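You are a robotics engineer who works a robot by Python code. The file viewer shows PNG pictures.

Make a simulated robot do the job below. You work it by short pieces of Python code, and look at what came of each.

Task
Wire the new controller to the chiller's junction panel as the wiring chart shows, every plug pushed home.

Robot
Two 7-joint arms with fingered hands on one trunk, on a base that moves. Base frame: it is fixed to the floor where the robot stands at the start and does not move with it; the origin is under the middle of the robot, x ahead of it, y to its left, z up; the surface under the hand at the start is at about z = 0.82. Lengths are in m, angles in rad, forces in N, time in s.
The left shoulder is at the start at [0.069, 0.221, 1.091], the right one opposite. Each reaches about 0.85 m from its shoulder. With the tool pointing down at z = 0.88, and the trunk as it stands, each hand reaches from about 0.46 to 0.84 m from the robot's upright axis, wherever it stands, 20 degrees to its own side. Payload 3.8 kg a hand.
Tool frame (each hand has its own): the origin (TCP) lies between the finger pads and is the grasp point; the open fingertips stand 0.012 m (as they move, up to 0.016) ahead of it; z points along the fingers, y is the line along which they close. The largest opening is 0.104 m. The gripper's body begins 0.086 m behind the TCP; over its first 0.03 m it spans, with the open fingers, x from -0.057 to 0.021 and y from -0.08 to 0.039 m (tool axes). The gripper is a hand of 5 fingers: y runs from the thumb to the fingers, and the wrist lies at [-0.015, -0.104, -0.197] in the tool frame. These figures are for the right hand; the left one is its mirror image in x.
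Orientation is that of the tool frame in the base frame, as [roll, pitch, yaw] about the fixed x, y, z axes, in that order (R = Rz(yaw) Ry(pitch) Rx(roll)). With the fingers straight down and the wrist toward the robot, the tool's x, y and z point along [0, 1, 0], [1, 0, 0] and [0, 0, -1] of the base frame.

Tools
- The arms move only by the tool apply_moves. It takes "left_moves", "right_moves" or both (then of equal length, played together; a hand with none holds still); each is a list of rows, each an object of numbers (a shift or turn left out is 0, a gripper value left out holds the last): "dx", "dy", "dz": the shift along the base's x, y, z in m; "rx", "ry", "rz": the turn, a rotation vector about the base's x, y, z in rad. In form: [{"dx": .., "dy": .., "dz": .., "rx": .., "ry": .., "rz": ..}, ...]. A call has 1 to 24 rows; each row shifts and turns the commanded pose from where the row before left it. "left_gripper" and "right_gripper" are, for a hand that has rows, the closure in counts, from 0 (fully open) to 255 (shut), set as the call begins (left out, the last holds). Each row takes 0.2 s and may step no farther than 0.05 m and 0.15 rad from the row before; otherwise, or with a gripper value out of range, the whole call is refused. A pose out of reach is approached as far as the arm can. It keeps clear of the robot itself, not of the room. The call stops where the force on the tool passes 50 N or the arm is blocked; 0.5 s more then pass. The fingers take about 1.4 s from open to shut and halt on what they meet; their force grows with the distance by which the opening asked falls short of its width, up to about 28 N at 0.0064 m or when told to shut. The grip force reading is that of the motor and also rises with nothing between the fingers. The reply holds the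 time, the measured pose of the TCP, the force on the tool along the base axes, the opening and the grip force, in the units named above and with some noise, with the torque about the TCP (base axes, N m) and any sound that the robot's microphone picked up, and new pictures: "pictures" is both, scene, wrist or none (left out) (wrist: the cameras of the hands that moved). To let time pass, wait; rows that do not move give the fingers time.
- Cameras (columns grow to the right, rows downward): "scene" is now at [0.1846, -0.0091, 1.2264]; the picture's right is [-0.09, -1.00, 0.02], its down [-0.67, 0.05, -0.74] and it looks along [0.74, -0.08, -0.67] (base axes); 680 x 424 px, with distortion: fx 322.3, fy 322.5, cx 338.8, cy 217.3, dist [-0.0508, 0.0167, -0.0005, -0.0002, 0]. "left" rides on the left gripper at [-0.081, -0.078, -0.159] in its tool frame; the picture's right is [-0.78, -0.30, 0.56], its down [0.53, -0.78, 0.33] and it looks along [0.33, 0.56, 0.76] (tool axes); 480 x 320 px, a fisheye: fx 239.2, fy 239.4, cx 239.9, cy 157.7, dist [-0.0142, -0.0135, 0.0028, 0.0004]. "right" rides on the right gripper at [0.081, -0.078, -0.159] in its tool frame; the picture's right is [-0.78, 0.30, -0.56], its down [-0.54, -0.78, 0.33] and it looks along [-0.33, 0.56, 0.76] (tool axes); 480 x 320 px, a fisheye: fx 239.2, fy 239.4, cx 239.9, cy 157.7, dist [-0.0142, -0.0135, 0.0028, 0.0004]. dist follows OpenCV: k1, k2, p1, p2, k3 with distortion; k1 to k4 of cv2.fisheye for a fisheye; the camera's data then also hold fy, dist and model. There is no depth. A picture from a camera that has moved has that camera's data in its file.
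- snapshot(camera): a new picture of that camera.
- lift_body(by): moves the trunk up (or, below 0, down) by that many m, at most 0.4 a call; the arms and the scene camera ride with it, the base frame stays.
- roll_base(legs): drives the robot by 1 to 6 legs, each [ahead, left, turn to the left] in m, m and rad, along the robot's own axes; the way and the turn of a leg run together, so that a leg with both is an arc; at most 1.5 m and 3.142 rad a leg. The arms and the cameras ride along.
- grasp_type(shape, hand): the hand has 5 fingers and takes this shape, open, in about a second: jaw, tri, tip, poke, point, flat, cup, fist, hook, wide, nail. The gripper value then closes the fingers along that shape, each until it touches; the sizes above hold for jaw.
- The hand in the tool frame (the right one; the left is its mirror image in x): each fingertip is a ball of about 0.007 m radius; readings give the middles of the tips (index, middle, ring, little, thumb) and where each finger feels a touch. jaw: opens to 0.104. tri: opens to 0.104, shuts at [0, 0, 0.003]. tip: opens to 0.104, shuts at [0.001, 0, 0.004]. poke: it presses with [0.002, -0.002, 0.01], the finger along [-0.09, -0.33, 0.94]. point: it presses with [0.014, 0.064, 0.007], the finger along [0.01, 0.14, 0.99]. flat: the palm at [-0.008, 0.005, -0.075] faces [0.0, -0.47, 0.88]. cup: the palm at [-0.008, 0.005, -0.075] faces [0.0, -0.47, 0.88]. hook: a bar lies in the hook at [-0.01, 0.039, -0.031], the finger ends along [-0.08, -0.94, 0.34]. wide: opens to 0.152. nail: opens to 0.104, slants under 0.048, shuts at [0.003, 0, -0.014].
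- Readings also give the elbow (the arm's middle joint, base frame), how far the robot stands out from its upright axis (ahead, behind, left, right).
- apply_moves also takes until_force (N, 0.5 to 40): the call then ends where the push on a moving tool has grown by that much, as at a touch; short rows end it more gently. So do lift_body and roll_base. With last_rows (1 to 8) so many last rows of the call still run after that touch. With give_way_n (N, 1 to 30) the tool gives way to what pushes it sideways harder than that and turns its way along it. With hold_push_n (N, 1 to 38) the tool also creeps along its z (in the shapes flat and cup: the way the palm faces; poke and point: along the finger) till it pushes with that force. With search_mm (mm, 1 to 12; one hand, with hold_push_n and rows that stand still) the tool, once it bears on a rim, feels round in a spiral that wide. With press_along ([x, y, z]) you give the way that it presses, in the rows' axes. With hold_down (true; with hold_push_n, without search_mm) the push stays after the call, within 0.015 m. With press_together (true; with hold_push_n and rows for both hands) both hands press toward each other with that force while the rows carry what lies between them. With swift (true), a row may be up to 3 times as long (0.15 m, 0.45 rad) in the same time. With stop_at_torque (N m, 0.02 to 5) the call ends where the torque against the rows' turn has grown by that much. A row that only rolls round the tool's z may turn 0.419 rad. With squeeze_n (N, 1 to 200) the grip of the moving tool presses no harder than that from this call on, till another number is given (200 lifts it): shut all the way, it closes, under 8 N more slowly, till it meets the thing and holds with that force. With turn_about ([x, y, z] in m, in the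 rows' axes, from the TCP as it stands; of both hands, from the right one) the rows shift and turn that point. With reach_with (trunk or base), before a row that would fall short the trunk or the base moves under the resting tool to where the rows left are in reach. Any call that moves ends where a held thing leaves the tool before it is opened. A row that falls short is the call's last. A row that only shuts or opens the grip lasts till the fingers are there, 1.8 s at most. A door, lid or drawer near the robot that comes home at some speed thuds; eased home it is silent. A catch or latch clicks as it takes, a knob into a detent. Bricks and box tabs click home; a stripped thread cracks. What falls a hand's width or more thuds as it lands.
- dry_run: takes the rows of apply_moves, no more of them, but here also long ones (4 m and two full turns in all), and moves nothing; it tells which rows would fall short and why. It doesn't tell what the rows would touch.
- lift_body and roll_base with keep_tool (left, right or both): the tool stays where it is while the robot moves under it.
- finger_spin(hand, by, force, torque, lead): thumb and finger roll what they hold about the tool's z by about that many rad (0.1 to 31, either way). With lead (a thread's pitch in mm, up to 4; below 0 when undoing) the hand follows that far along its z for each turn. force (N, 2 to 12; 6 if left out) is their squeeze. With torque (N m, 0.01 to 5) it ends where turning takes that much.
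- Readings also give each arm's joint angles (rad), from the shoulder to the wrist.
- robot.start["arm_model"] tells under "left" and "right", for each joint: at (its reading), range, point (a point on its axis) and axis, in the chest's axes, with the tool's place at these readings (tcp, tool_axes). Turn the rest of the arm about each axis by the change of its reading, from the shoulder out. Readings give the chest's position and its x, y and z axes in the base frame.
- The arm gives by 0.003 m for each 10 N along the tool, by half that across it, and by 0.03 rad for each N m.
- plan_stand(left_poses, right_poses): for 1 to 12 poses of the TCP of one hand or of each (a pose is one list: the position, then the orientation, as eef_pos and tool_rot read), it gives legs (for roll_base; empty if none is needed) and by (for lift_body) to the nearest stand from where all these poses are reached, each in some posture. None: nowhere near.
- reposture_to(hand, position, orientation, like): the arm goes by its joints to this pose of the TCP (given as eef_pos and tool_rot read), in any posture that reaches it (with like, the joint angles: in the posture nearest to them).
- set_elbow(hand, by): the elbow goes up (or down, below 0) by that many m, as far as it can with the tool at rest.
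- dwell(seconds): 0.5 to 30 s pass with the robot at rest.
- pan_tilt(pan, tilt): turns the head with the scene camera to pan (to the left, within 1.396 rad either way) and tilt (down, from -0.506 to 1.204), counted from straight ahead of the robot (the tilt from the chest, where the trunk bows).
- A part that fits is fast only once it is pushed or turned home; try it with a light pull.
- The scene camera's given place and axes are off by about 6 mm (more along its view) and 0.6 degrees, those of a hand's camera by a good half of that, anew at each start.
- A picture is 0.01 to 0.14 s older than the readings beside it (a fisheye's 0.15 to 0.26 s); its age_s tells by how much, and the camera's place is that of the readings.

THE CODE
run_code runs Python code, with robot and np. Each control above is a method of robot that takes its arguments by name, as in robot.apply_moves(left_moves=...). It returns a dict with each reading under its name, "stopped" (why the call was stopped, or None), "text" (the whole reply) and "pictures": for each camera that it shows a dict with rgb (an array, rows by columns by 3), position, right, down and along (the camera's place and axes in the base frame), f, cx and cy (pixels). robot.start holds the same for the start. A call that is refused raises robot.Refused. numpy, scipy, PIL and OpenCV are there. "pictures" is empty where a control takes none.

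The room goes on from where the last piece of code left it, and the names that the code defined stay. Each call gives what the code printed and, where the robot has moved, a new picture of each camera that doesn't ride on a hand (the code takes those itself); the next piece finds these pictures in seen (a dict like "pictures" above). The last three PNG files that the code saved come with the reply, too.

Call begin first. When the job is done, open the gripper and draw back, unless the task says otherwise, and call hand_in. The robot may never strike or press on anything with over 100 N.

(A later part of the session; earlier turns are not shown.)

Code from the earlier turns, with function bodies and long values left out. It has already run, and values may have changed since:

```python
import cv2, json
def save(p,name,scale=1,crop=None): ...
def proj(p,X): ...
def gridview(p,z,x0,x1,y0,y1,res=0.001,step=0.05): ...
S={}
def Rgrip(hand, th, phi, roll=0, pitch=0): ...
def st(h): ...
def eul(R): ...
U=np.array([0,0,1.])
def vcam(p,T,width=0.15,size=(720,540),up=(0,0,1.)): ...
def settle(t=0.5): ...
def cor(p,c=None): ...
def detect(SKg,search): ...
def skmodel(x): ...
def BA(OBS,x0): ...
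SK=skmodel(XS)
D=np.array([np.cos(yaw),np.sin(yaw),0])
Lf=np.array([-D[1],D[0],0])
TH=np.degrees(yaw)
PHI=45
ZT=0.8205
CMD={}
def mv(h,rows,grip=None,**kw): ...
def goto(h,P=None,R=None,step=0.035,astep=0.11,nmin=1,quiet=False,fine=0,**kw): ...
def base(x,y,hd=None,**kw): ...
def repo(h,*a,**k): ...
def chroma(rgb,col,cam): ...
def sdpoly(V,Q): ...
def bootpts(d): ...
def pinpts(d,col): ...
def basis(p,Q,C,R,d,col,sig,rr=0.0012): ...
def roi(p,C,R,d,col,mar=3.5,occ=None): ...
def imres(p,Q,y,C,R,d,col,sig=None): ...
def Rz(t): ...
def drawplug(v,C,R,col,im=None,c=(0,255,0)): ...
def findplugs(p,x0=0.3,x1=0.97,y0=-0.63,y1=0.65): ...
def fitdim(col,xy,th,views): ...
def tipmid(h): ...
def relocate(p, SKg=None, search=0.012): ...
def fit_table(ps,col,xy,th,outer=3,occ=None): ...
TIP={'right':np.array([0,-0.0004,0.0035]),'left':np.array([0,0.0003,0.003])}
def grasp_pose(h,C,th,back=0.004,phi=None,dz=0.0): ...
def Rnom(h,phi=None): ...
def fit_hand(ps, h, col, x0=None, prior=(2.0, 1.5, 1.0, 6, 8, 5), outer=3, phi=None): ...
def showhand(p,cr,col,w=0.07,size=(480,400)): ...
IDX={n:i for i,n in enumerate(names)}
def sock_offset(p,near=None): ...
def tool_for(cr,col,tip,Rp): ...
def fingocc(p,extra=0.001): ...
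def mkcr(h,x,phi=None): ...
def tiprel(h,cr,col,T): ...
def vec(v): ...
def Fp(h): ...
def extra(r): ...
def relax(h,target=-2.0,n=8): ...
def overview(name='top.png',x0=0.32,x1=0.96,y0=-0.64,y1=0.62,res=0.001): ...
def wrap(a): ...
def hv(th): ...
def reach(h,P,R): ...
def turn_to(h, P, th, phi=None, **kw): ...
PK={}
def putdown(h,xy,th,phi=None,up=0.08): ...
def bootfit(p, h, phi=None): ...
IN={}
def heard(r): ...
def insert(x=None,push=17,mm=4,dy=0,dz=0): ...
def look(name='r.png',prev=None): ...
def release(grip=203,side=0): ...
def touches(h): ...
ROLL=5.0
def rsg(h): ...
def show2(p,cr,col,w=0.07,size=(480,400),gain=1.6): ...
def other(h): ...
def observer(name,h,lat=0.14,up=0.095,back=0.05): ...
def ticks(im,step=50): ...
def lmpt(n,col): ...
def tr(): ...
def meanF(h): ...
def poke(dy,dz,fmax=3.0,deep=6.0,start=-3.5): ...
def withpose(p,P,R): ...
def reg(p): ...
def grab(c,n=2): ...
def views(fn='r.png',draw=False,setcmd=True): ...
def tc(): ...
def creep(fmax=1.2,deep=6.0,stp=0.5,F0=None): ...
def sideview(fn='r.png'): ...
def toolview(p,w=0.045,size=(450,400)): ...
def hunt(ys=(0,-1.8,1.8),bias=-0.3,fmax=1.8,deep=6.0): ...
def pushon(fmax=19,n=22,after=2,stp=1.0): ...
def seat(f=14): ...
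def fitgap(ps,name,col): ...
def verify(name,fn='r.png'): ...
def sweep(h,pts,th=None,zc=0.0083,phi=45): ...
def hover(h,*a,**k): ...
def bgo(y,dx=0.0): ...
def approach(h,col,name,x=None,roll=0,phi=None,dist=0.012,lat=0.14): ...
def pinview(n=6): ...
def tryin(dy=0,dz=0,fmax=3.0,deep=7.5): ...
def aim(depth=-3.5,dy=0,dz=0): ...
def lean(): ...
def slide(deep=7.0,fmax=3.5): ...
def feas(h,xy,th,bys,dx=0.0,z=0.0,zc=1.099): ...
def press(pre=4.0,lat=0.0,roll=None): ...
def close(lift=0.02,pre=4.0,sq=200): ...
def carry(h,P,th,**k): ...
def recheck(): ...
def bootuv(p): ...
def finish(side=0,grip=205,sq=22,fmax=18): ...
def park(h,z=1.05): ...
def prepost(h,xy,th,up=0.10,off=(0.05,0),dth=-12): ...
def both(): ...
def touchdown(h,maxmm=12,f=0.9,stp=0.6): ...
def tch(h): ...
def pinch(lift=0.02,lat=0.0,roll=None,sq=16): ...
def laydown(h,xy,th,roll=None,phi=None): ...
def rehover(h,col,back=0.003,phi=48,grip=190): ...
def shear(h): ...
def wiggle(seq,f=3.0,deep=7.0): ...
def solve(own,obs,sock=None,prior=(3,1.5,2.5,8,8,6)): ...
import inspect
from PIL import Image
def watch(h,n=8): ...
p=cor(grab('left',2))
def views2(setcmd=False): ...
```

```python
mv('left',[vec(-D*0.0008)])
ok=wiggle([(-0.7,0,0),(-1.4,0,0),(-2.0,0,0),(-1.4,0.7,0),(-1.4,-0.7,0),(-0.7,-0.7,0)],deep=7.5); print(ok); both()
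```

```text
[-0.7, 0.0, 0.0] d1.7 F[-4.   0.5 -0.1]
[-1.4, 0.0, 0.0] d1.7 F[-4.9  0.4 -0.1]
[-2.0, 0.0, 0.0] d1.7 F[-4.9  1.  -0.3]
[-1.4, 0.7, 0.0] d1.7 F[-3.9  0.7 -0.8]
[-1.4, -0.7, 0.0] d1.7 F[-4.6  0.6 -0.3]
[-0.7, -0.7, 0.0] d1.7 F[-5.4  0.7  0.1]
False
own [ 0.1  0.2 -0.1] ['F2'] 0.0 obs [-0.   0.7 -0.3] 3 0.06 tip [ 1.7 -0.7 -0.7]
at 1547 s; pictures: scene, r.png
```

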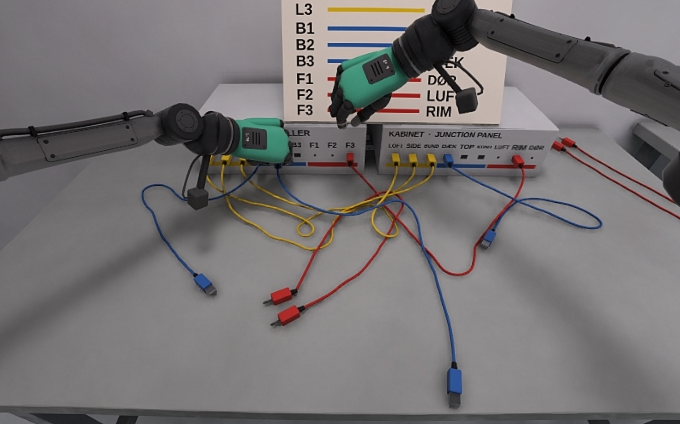

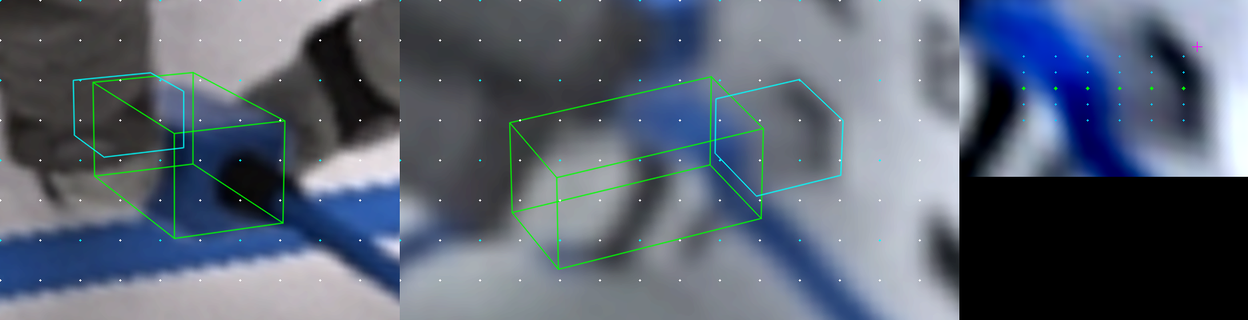

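```python
def peck(seq,deep=6.5,f=2.5,back=-2.5):
    for dy,dz in seq:
        t=tc(); aim(back,t[1],t[2]); aim(back,dy,dz); print((dy,dz),end=' ')
        if slide(deep,f): return True
    return False
ok=peck([(-1.3,0.6)]); both()
```

```text
(-1.3, 0.6) slide -0.5:-0.2 0.8:2.0 2.0:3.5 F [-3.5  0.2  0.6] 20.1
own [-0.  -0.  -0.1] ['F2'] 0.0 obs [ 0.3  0.9 -0.3] 3 0.06 tip [ 2.  -1.3  0.6]
at 1553 s; pictures: scene, r.png
```

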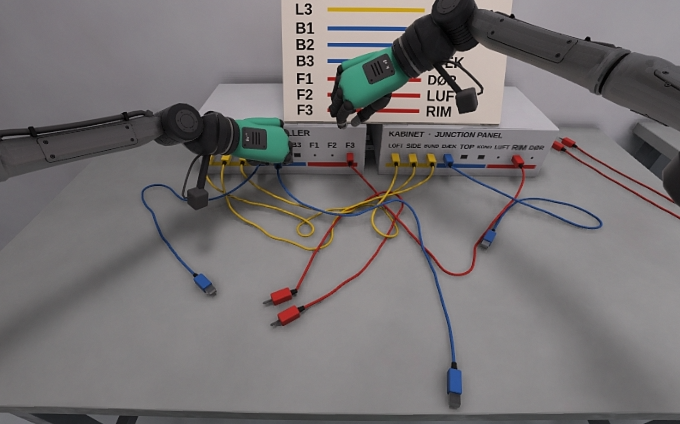

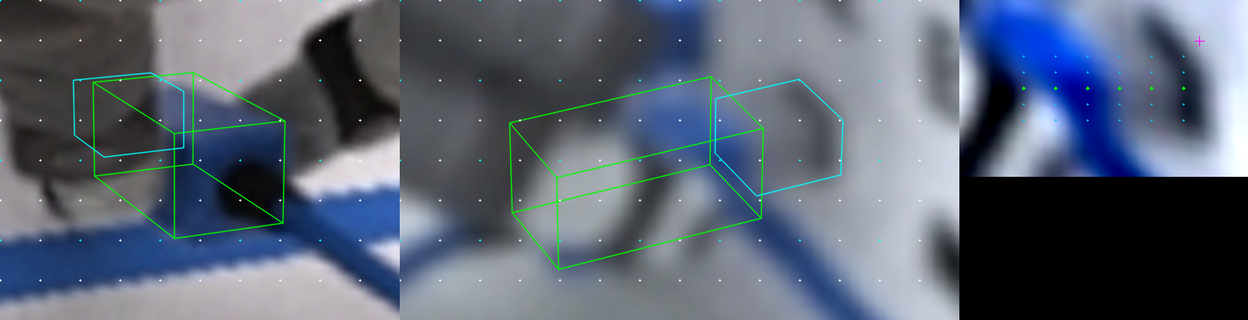

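```python
q2=reg(cor(grab('right',8)))[0]; p2=reg(cor(grab('left',4)))[0]
j=IDX['B2']
v=vcam(q2,SK[j]-D*0.004,0.04,(600,500)); b=v['rgb']; b2=np.clip((b-np.percentile(b,1))/(np.percentile(b,99)-np.percentile(b,1))*255,0,255).astype(np.uint8).copy()
b3=b2.copy()
def poly(v,im,C,w,hh,c):
    X=np.array([C+Lf*a*w/2+U*b*hh/2 for a,b in((1,1),(-1,1),(-1,-1),(1,-1))]); cv2.polylines(im,[proj(v,X).round().astype(np.int32)],True,c,1)
poly(v,b3,SK[j],0.0117,0.008,(0,255,0))
v3=vcam(q2,SK[j+1]-D*0.004,0.04,(600,500)); b=v3['rgb']; b4=np.clip((b-np.percentile(b,1))/(np.percentile(b,99)-np.percentile(b,1))*255,0,255).astype(np.uint8).copy(); poly(v3,b4,SK[j+1],0.0117,0.008,(0,255,0))
save(np.hstack([b3,b4]),'r.png'); print(q2['position']-SK[j])
```

```text
[-0.1662 -0.2703  0.1813]
at 1553 s; pictures: r.png
```

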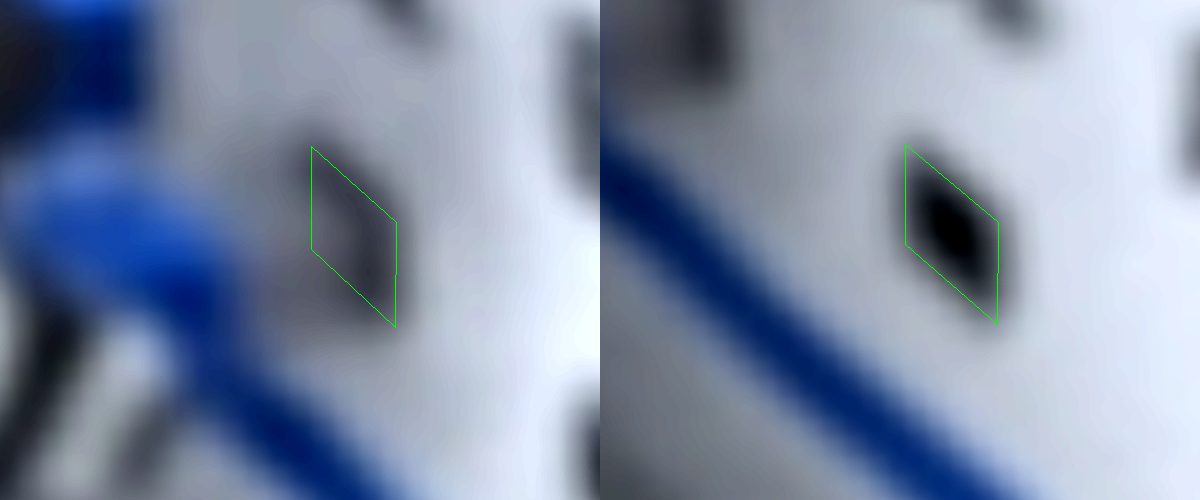

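```python
ok=peck([(-1.9,1.4),(-2.7,0.8),(-1.0,1.8),(-2.7,2.1)],f=2.2); both()
```

```text
(-1.9, 1.4) slide -0.5:-0.2 0.8:0.8 2.0:1.1 3.3:2.4 F [-2.4  0.7 -0.5] 19.8
(-2.7, 0.8) slide -0.5:0.2 0.8:0.1 2.0:0.2 3.3:1.7 4.5:2.6 F [-2.6  1.   0.6] 20.1
(-1.0, 1.8) slide -0.5:-0.0 1.5:2.8 F [-2.8 -0.1 -0.1] 19.7
(-2.7, 2.1) slide -0.5:0.2 0.8:1.3 2.0:1.6 3.3:2.6 F [-2.6  1.2 -0. ] 20.1
own [0.1 0.  0.1] ['F2'] 0.0 obs [ 0.6  0.6 -0.6] 3 0.09 tip [ 3.3 -2.7  2.1]
at 1578 s; pictures: scene, r.png
```

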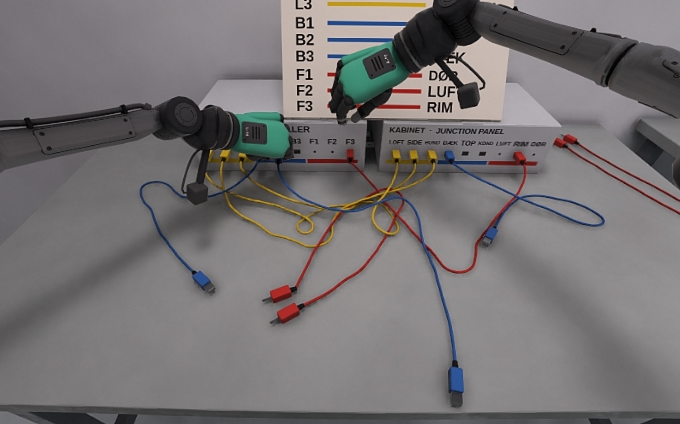

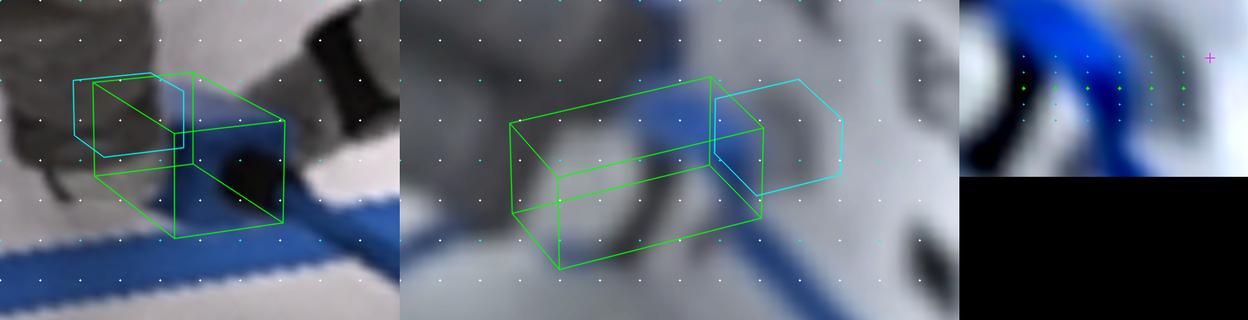

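```python
ok=peck([(-2.4,0.7)],f=3.0)
if not ok: ok=wiggle([(0,0,3),(0,0,-3),(0.5,0,0),(0,-0.6,0),(-0.5,0,0),(0,0.6,0)],f=3.5,deep=7.5)
print(ok); both()
```

```text
(-2.4, 0.7) slide -0.5:-0.2 1.5:0.1 2.7:1.8 4.0:2.8 5.2:3.3 F [-3.3 -0.  -0.2] 20.0
True
own [-0.2 -0.1 -0.1] ['F2'] 0.0 obs [ 0.6  0.6 -0.7] 3 0.09 tip [ 5.2 -2.4  0.7]
at 1586 s; pictures: scene, r.png
```

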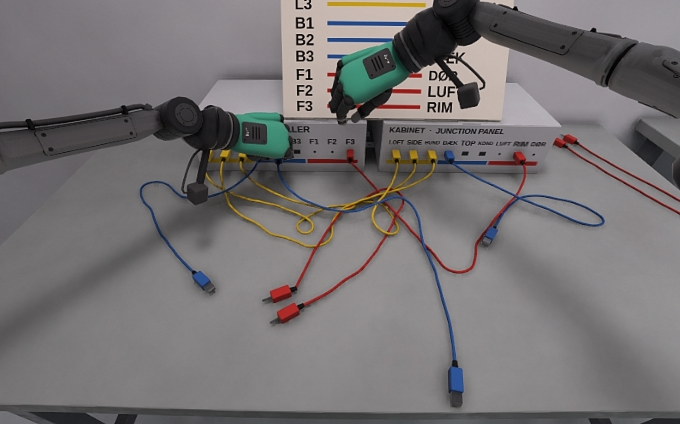

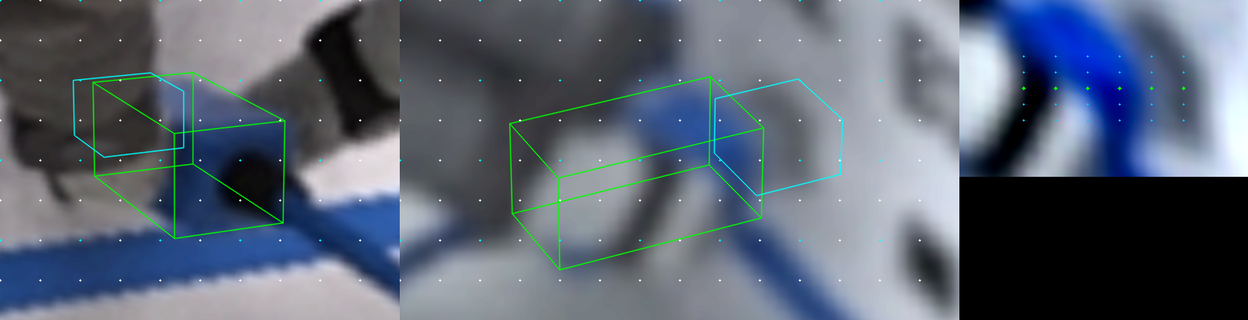

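```python
sn=finish(side=-1,sq=22,fmax=19); print(sn)
```

```text
push 6:3 7:4 8:6 9:6 10:7 11:7 12:8 13:10 14:11 15:13 16:14 17:12 18:13 19:13['heard: snap'] 20:16 21:17 cmd [21.2 -1.5  0.5] meas [14.1 -1.6  2.2] [-16.9   1.9   1.4] 0.0092 22.1
released [-0.3 -0.6  0.8] [ 0.6 -0.9 -0.6]
gap fit B2 [0.8 2.3 1.4 0.4]
True
at 1607 s; pictures: scene, r.png
```

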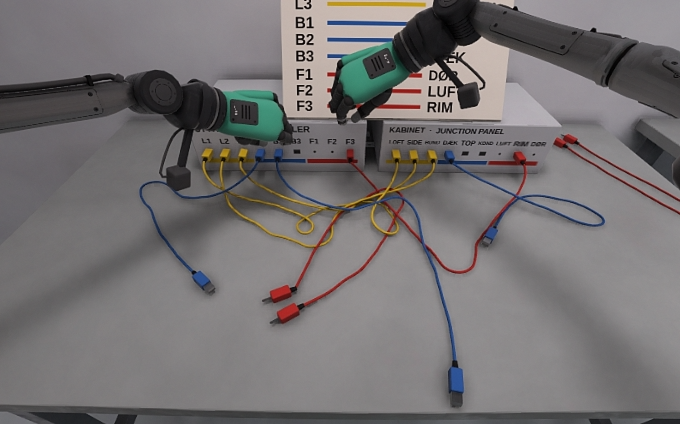

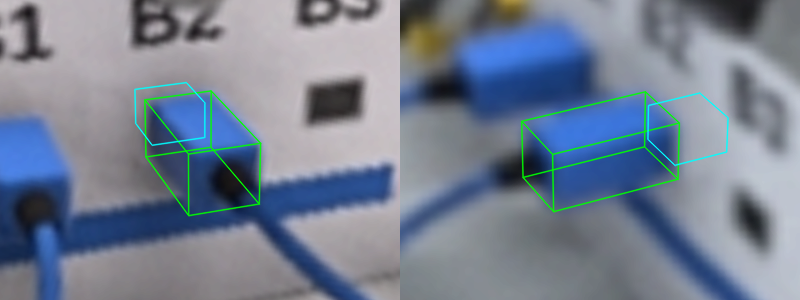

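```python
park('left'); park('right'); bgo(-0.05,dx=-0.05)
psc=overview(); o=findplugs(psc,x1=0.77); print([(c,round(x,3),round(y,3),n) for c,x,y,n in o])
```

```text
base [0.0084, -0.0464, -0.045] None
[('Y', np.float64(0.739), np.float64(-0.038), 274), ('Y', np.float64(0.722), np.float64(-0.003), 408), ('R', np.float64(0.502), np.float64(0.17), 568), ('R', np.float64(0.471), np.float64(0.157), 546), ('B', np.float64(0.608), np.float64(-0.18), 428), ('B', np.float64(0.532), np.float64(0.293), 396), ('B', np.float64(0.375), np.float64(-0.048), 405)]
at 1616 s; pictures: scene, top.png
```

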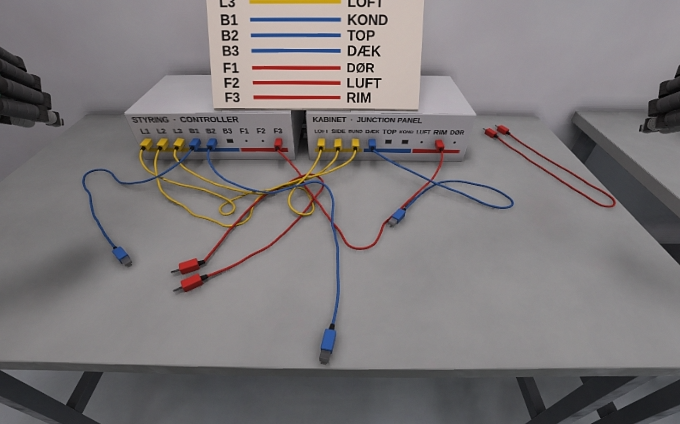

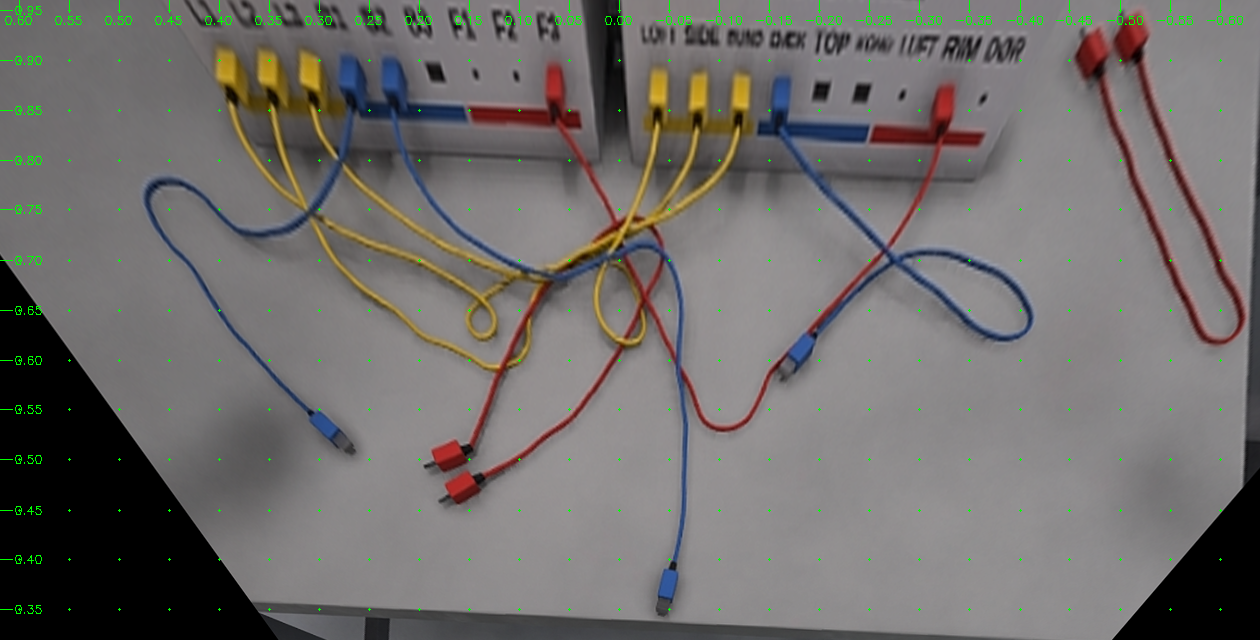

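```python
print(fit_table([psc],'B',(0.608,-0.18),138)); print(fit_table([psc],'B',(0.375,-0.048),165))
for dx in (0,0.06): feas('left',(0.608,-0.18),138,(-0.2,-0.3,-0.4),dx=dx)
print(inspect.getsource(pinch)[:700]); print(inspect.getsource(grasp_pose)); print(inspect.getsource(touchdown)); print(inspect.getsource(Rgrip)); print(TIP,PHI,ROLL); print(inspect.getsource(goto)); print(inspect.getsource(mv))
v=vcam(psc,[0.608,-0.18,ZT+0.005],0.14,(600,450)); save(v['rgb'].astype(np.uint8),'r.png')
```

```text
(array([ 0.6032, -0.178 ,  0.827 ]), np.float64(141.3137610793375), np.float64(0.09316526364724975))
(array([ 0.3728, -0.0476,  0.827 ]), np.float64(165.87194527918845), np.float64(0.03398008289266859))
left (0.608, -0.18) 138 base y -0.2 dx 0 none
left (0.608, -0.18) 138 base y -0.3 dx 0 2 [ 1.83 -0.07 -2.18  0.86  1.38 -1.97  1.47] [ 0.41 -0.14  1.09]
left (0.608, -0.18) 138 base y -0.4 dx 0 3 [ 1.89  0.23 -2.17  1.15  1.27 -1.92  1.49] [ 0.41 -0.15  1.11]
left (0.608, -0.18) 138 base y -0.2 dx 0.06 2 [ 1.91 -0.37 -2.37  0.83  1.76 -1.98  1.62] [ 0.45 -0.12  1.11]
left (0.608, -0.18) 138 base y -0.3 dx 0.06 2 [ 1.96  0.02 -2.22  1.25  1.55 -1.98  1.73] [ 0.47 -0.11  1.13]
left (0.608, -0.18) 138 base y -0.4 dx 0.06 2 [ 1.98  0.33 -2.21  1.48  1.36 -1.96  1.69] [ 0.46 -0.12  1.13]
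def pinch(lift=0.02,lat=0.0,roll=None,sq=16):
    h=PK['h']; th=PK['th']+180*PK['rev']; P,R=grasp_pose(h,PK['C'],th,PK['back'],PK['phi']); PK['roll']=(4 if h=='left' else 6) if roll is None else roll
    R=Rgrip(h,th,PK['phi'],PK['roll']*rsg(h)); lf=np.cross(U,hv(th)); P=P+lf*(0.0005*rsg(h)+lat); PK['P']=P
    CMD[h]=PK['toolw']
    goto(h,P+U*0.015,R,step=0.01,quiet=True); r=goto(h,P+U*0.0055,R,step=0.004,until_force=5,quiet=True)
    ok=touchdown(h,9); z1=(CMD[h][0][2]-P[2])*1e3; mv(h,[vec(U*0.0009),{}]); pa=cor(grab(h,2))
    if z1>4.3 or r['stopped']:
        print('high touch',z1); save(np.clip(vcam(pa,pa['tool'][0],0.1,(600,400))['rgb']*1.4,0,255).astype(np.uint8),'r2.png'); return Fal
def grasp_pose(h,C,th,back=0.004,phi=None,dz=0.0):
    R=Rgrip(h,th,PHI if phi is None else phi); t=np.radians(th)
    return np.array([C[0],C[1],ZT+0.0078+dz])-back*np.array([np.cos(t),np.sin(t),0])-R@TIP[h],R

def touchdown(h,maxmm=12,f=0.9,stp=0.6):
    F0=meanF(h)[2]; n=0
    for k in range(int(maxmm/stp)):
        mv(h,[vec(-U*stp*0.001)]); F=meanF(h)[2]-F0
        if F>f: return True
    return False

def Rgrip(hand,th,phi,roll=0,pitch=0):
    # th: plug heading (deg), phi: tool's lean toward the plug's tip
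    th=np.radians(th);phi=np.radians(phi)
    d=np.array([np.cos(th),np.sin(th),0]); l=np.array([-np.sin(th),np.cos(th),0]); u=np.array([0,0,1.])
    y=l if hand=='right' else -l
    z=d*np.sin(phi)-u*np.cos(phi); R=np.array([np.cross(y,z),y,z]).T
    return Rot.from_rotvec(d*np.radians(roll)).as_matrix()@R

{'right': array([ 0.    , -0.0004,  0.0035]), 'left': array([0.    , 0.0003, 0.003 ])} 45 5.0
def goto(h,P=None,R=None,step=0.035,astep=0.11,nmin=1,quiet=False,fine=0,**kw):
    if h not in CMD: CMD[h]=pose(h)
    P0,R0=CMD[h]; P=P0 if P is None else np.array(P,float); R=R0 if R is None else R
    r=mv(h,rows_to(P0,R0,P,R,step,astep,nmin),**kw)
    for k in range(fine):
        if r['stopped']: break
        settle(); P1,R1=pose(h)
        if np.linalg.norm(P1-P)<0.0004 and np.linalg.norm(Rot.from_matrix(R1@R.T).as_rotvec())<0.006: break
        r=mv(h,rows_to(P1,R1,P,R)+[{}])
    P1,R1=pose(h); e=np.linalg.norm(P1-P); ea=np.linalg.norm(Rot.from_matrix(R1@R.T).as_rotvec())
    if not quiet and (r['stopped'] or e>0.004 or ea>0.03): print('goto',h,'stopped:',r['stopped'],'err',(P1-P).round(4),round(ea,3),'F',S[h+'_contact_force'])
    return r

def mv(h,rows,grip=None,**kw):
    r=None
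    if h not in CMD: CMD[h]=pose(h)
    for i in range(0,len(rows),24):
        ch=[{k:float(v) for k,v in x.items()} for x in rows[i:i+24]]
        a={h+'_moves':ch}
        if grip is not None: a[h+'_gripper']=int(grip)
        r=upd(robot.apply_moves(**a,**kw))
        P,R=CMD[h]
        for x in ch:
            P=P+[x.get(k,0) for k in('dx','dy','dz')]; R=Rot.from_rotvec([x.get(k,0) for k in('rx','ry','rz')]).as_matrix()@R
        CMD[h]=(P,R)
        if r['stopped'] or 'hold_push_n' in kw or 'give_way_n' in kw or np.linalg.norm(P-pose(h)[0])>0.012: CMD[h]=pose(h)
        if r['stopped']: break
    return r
at 1616 s; pictures: r.png
```

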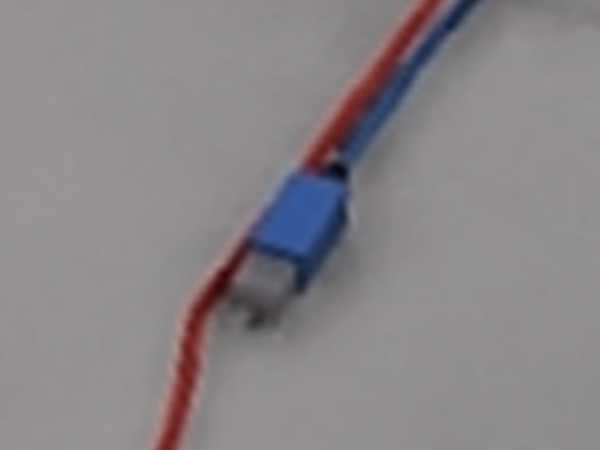

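```python
bgo(-0.05,dx=0.0)
h='right'; CMD.pop(h,None)
P,R=grasp_pose(h,[0.570,-0.144,0],-25,0.0,30)
turn_to(h,P+U*0.08,-25,30,grip=250); goto(h,P+U*0.022,R,step=0.015,until_force=5); settle()
p=cor(grab(h,3)); save(gridview(p,ZT+0.002,0.50,0.68,-0.26,-0.06,0.00025),'r.png'); print(p['tool'][0],P)
```

```text
base [0.0576, -0.0493, -0.042] None
[ 0.5697 -0.1422  0.8523] [ 0.5686 -0.1429  0.8313]
at 1624 s; pictures: scene, r.png
```

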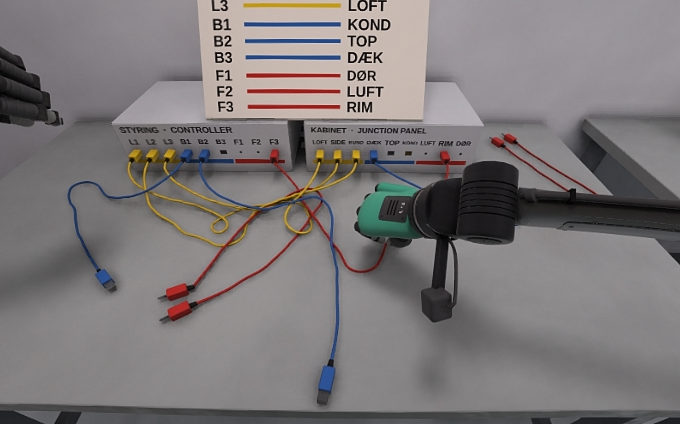

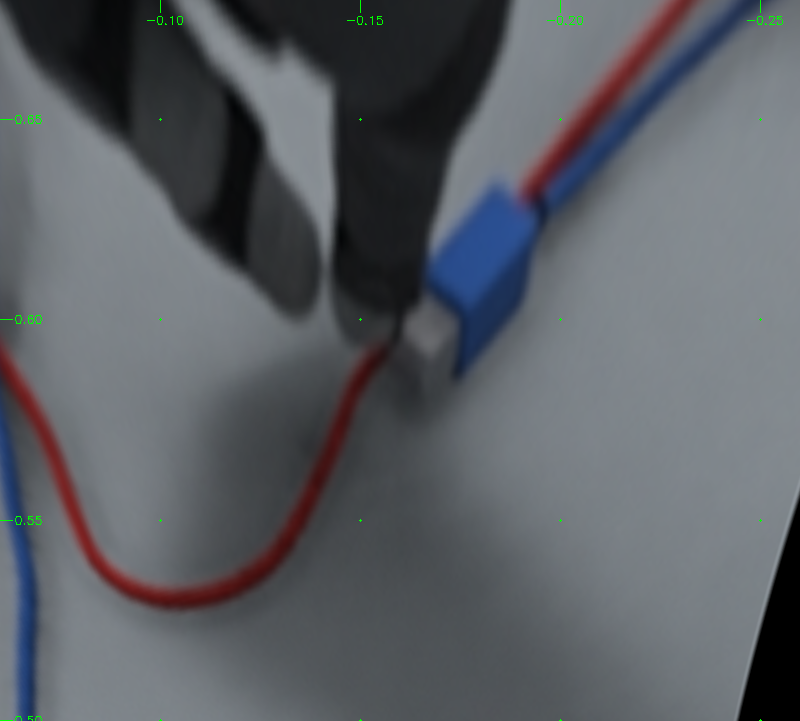

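```python
CMD[h]=p['tool']; P=P+[0,0.001,0]
goto(h,P+U*0.007,R,step=0.005,until_force=4); print(touchdown(h,12,f=2.0), (CMD[h][0]-P)*1e3)
r=mv(h,[vec(hv(55)*0.004)]*11,until_force=8); print(r['stopped'],Fp(h))
goto(h,CMD[h][0]+U*0.06,step=0.015); settle()
p=cor(grab(h,3)); save(gridview(p,ZT+0.002,0.50,0.72,-0.30,-0.04,0.0003),'r.png')
```

```text
True [-0.   0.  -1.4]
None [-0.2 -1.1  4.8]
at 1643 s; pictures: scene, r.png
```

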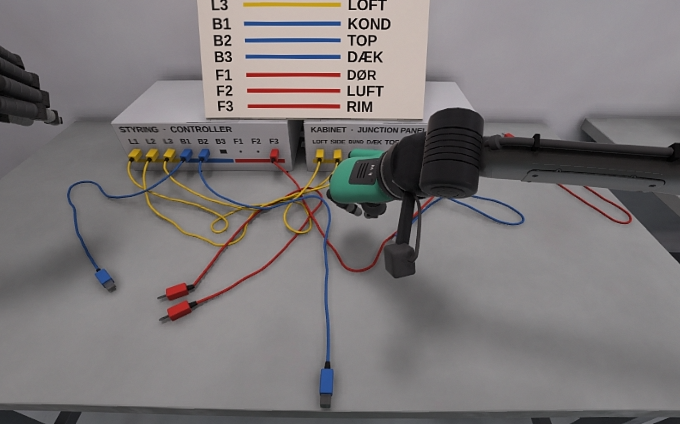

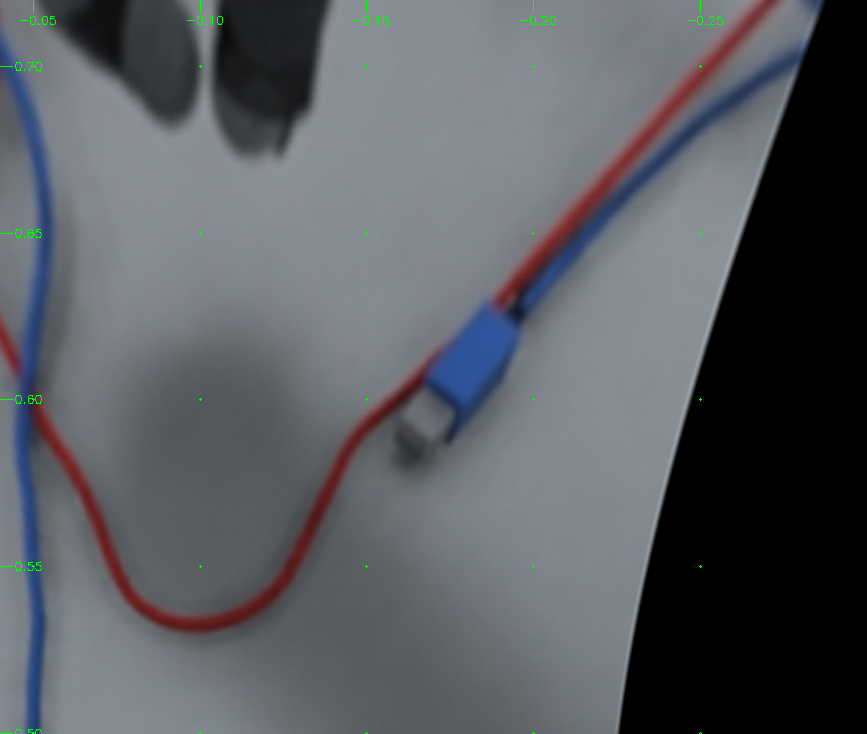

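```python
ims=hover('right','B',(0.603,-0.178),141,rev=True,phi=20,back=0.0,grip=190,scene=None)
save(np.hstack(ims),'r.png'); print(PK['C'],PK['th'])
for th in (-90,-110):
    P,R=grasp_pose('right',[0.565,-0.235,0],th,0,20); print(th,reach('right',P+U*0.01,R)[:200])
```

```text
scene [ 0.603 -0.178] 141 0 wrist [ 0.6032 -0.1778] 140.3 0.084
right [ 0.6034 -0.1777  0.8595] q [ 1.77  0.91 -1.69  2.    1.03 -0.89  0.24] F [0.1, 0.2, 0.2] gap 0.0237 gf 0.1 elbow [0.3087, -0.4944, 1.0896]
[ 0.6032 -0.1778  0.827 ] 140.25749437853395
-90 every row is in reach
right fingertips at the last pose, as now bent (base frame): [[0.585, -0.236, 0.839], [0.561, -0.227, 0.89], [0.558, -0.239, 0.903], [0.557, -0.247, 0.913], [0.544, -0.236, 0.84]
-110 every row is in reach
right fingertips at the last pose, as now bent (base frame): [[0.584, -0.243, 0.839], [0.564, -0.226, 0.89], [0.557, -0.237, 0.903], [0.554, -0.244, 0.913], [0.546, -0.228, 0.84]
at 1647 s; pictures: scene, r.png
```

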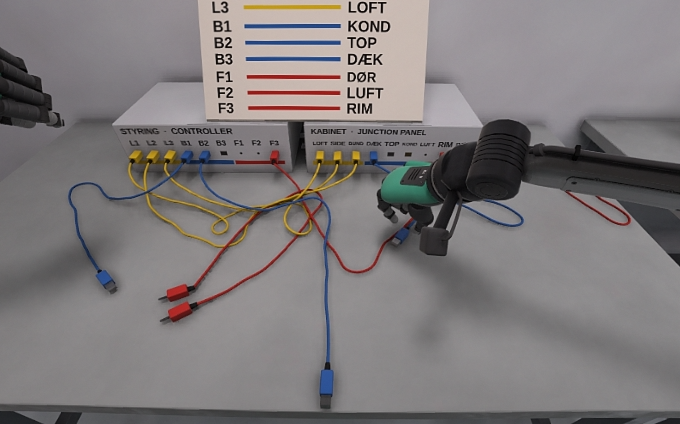

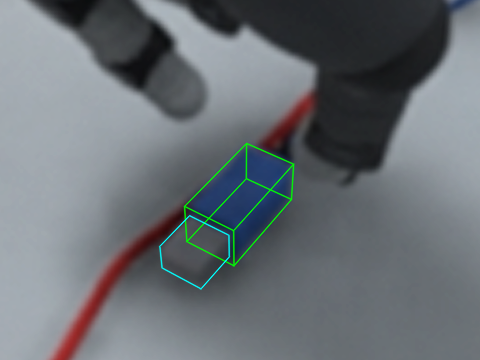

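```python
h='right'; th=PK['th']+180; P,_=grasp_pose(h,PK['C'],th,0.0,20); R=Rgrip(h,th,20,6*rsg(h)); CMD[h]=PK['toolw']
goto(h,P+U*0.015,R,step=0.01,quiet=True); r=goto(h,P+U*0.0025,R,step=0.003,until_force=4,quiet=True); settle(); pa=cor(grab(h,2)); print(Fp(h),r['stopped'])
mv(h,[{}],grip=255,squeeze_n=10); settle(); pb=cor(grab(h,2)); print(shear(h),Fp(h),S[h+'_finger_gap'])
goto(h,CMD[h][0]+U*0.010,step=0.004,quiet=True); settle(2); pc=cor(grab(h,2)); print(shear(h),Fp(h),S[h+'_finger_gap'])
save(np.hstack([np.clip(vcam(p,p['tool'][0],0.08,(400,300))['rgb']*1.5,0,255).astype(np.uint8) for p in(pa,pb,pc)]),'r2.png')
```

```text
[1.2 0.2 2.3] None
[  0.8 -16.2   0.3] [-0.2 -0.1  3.1] 0.003
[ -0.3 -16.    1.4] [-0.1 -0.3  0.2] 0.0018
at 1656 s; pictures: scene, r2.png
```

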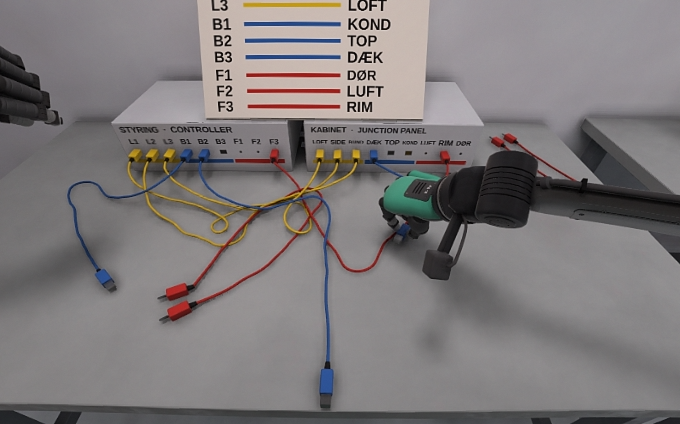

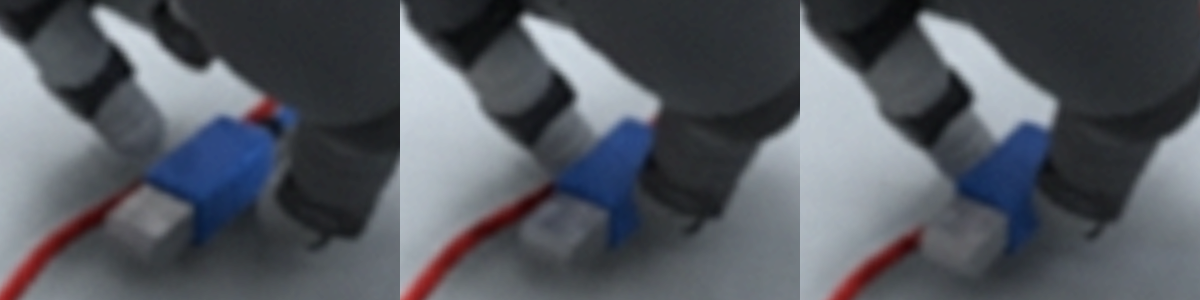

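```python
P,_=grasp_pose(h,[0.570,-0.235,0],-115,0,20); R=Rgrip(h,-115,20,6*rsg(h))
goto(h,P+U*0.015,R,step=0.008,astep=0.06,until_force=5); print(shear(h),Fp(h)); st(h)
goto(h,P+U*0.007,R,step=0.004,quiet=True); print(touchdown(h,10,f=1.2,stp=1.0)); mv(h,[vec(U*0.0005),{},{}],grip=185); settle(); goto(h,CMD[h][0]+U*0.05,step=0.01,quiet=True); settle()
p=cor(grab(h,3)); save(gridview(p,ZT+0.002,0.48,0.72,-0.40,-0.10,0.0004),'r.png')
```

```text
[ -0.4 -14.7   0.9] [-0.7 -1.2  0.4]
right [ 0.5695 -0.2323  0.8452] q [ 1.6   0.64 -1.58  1.95  0.66 -1.9   1.49] F [-0.8, -1.2, 0.4] gap 0.0021 gf 4.2 elbow [0.3553, -0.436, 1.0481]
True
at 1673 s; pictures: scene, r.png
```

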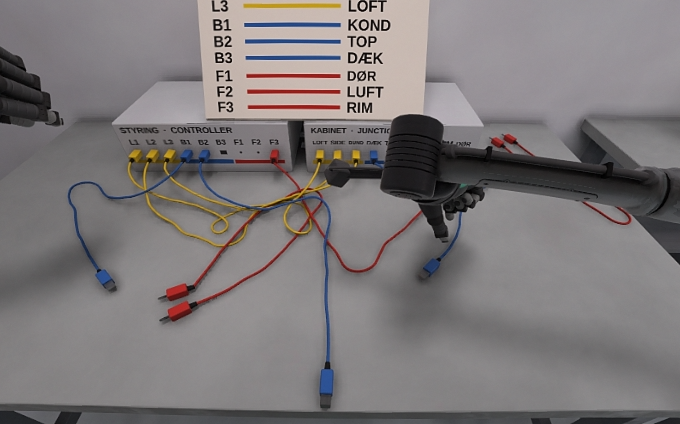

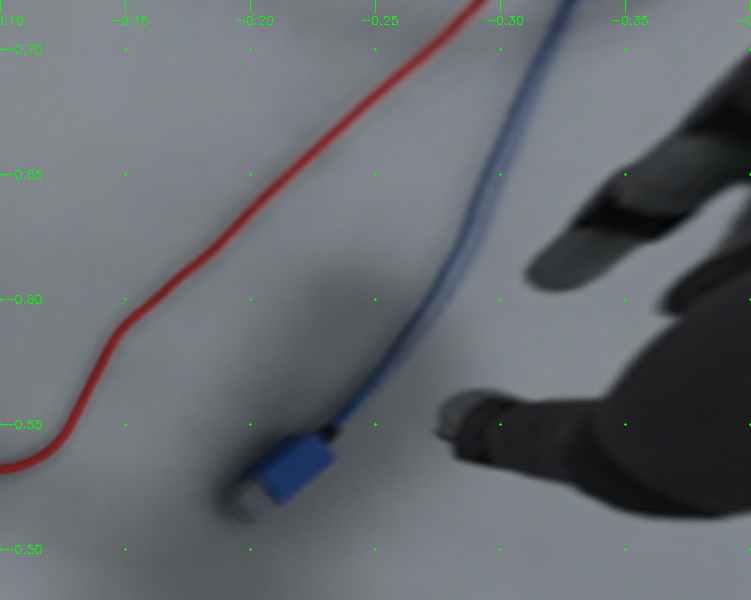

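```python
park('right'); psc=cor(grab('scene',2)); o=[x for x in findplugs(psc,x1=0.77) if x[0]=='B']; print(o)
C,t,e=fit_table([psc],'B',(0.532,-0.213),128); print(C,t,e)
for dx in (0,-0.04): feas('left',C[:2].round(3),round(t),(-0.25,-0.3,-0.35,-0.4),dx=dx)
```

```text
[('B', np.float64(0.5367325581395349), np.float64(-0.21417441860465114), 430), ('B', np.float64(0.532115), np.float64(0.29317750000000004), 400), ('B', np.float64(0.37088040712468195), np.float64(-0.047239185750636126), 393)]
[ 0.5336 -0.212   0.827 ] 132.153276675739 0.03437396682723651
left [ 0.534 -0.212] 132 base y -0.25 dx 0 2 [ 1.95 -0.22 -2.24  1.11  1.62 -1.98  1.7 ] [ 0.4  -0.13  1.12]
left [ 0.534 -0.212] 132 base y -0.3 dx 0 2 [ 1.97 -0.04 -2.2   1.3   1.53 -1.98  1.74] [ 0.41 -0.13  1.13]
left [ 0.534 -0.212] 132 base y -0.35 dx 0 2 [ 1.99  0.12 -2.2   1.45  1.46 -1.96  1.75] [ 0.41 -0.13  1.14]
left [ 0.534 -0.212] 132 base y -0.4 dx 0 2 [ 2.    0.28 -2.2   1.56  1.36 -1.96  1.73] [ 0.41 -0.14  1.14]
left [ 0.534 -0.212] 132 base y -0.25 dx -0.04 2 [ 1.86 -0.27 -2.23  0.86  1.5  -1.98  1.53] [ 0.36 -0.14  1.1 ]
left [ 0.534 -0.212] 132 base y -0.3 dx -0.04 2 [ 1.9  -0.08 -2.18  1.09  1.43 -1.97  1.59] [ 0.37 -0.14  1.11]
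left [ 0.534 -0.212] 132 base y -0.35 dx -0.04 2 [ 1.91  0.09 -2.15  1.25  1.35 -1.97  1.6 ] [ 0.37 -0.14  1.11]
left [ 0.534 -0.212] 132 base y -0.4 dx -0.04 3 [ 1.94  0.24 -2.17  1.38  1.29 -1.94  1.59] [ 0.37 -0.15  1.12]
at 1678 s; pictures: scene
```

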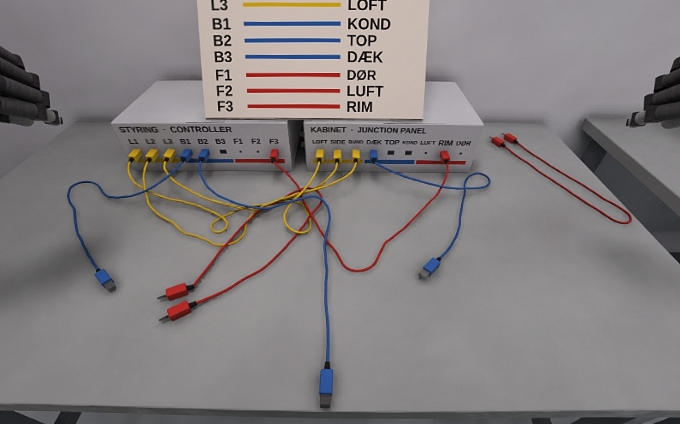

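```python
def tuck(h,ah=0.44,sd=0.32,z=1.08):
    bx,by,bh=S['robot x, y, heading']; sg=1 if h=='left' else -1; CMD.pop(h,None)
    turn_to(h,np.array([bx,by,z])+D*ah+Lf*sd*sg,TH,20)
tuck('right'); bgo(-0.34,dx=-0.01); psc=cor(grab('scene',2))
C,t,e=fit_table([psc],'B',C[:2],t); print(C,t,e)
ok=prepost('left',C[:2],t,off=(0.03,0))
if ok:
    ims=hover('left','B',C[:2],t,scene=psc,back=0.0025,phi=46,grip=190); save(np.hstack(ims),'r.png'); print(PK['dis'],PK['dth'])
```

```text
base [0.0317, -0.3343, -0.048] None
[ 0.534  -0.2116  0.827 ] 132.64287295387666 0.040387697827012056
left [ 0.5709 -0.2165  0.9301] q [ 2.12  0.18 -2.05  1.43  1.36 -1.99  1.38] F [-0.7, 0.1, -0.1] gap 0.0223 gf 0.1 elbow [0.3929, -0.1066, 1.1793]
every row is in reach
scene [ 0.534  -0.2116] 132.6 0.04 wrist [ 0.5341 -0.2135] 131.3 0.054
left [ 0.5344 -0.2172  0.8546] q [ 2.01  0.11 -2.17  1.36  1.52 -1.97  1.62] F [0.4, -0.8, -0.1] gap 0.0277 gf 0.1 elbow [0.3987, -0.1281, 1.1484]
0.0018668345828608374 -1.3255916161711525
at 1691 s; pictures: scene, r.png
```

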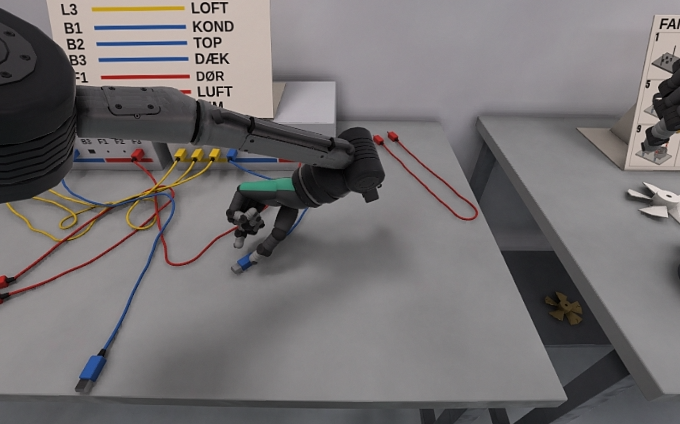

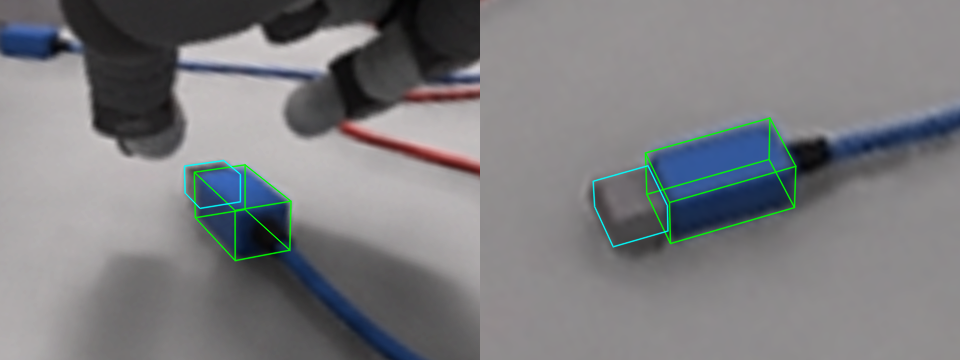

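```python
ok=pinch(sq=22); print(ok)
```

```text
touch 0.7 along -1.5 F [-0.1 -0.3  0. ] shear [-0.6 14.5  0.2] [-0.8 14.4  0.1] gap 0.01 21.9
True
at 1708 s; pictures: scene, r2.png
```

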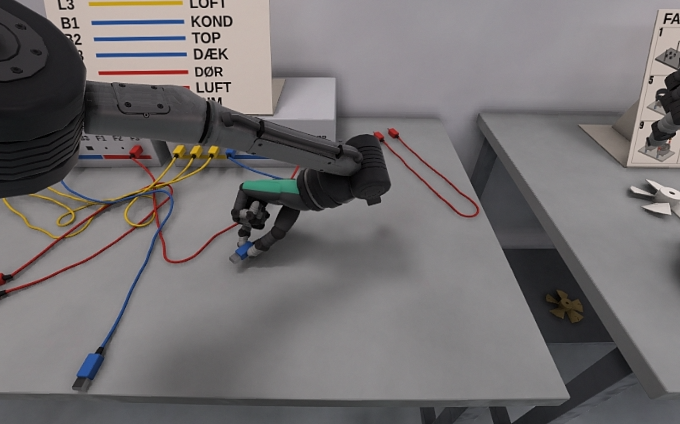

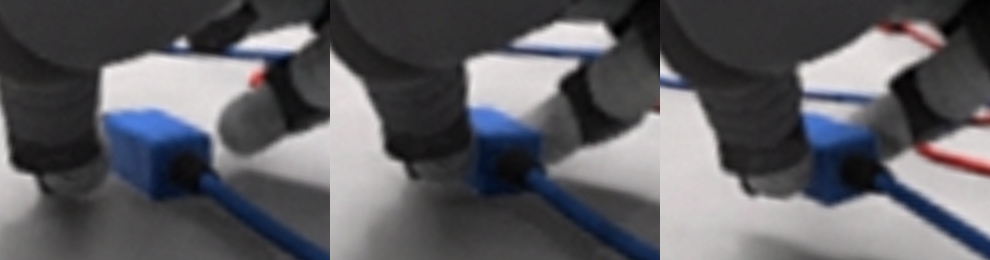

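```python
h='left'; CMD.clear()
ok=carry(h,[0.55,-0.19,0.91],120,phi=46) and carry(h,[0.58,-0.12,0.95],85,phi=46) and carry(h,[0.60,-0.04,0.96],45,phi=46)
st(h); print(shear(h))
if ok:
    base(0.06-0.049*0.10,-0.10,keep_tool='left'); ok=carry(h,[0.63,0.08,0.96],10,phi=46); st(h); print(shear(h))
```

```text
carry [ 0.5496 -0.1902  0.9106] [-0.5  0.4 -0.3] 0.0099 None
carry [ 0.5798 -0.1198  0.9505] [-0.6  0.5 -0.4] 0.0099 None
carry [ 0.5997 -0.0403  0.9607] [ 1.  -0.2 -0.2] 0.009 None
left [ 0.5997 -0.0403  0.9607] q [ 2.38  1.42 -2.13  2.23  0.82 -0.95  0.07] F [1.0, -0.2, -0.2] gap 0.009 gf 21.9 elbow [0.186, 0.1616, 1.1116]
[ 1.4 15.3  1.6]
base [0.0562, -0.1018, -0.051] None
carry [0.6296 0.0804 0.9615] [0.4 0.3 0.7] 0.0091 None
left [0.6296 0.0804 0.9615] q [ 2.31  1.28 -2.11  2.13  1.34 -0.54 -0.62] F [0.4, 0.3, 0.7] gap 0.0091 gf 22.1 elbow [0.2428, 0.3862, 1.1366]
[-0.4 13.4  0.2]
at 1731 s; pictures: scene
```

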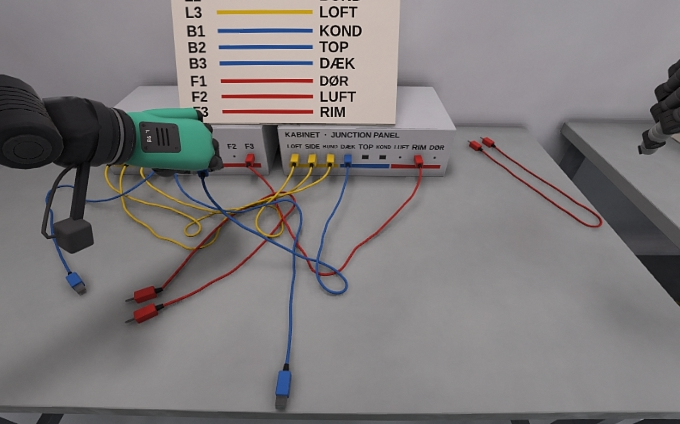

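```python
base(0.06+0.049*0.06,0.06,keep_tool='left'); print(shear('left'))
approach('left','B','B3',[PK['along']-1.5,1.7,-1,3,0,0],roll=0,dist=0.006,phi=46)
IN['dip']=0; watch('left',4); views2(True); print(lean())
```

```text
base [0.0576, 0.0647, -0.045] None
[-0.1 15.4  0.5]
left [0.774  0.1579 0.8764] q [ 1.74  0.76 -1.75  1.37  2.09 -0.4  -1.58] F [0.0, -0.5, 0.4] gap 0.0091 gf 21.5 elbow [0.3761, 0.4541, 1.0842]
own [0. 0. 0.] [] 0 obs [-0.1  0.5 -0.1] 2 0.08 tip [-6.2 -0.6  0.8]
thumb x 0.0 0.0 0.0 0.0 gf 22.0 gap 0.0091 [-0.9 14.9 -0.7]
own [0. 0. 0.] [] 0 obs [ 0.   0.5 -0.1] 2 0.08 tip [-6.1 -0.1  1.2]
45.814084295267186
at 1748 s; pictures: scene, r.png
```

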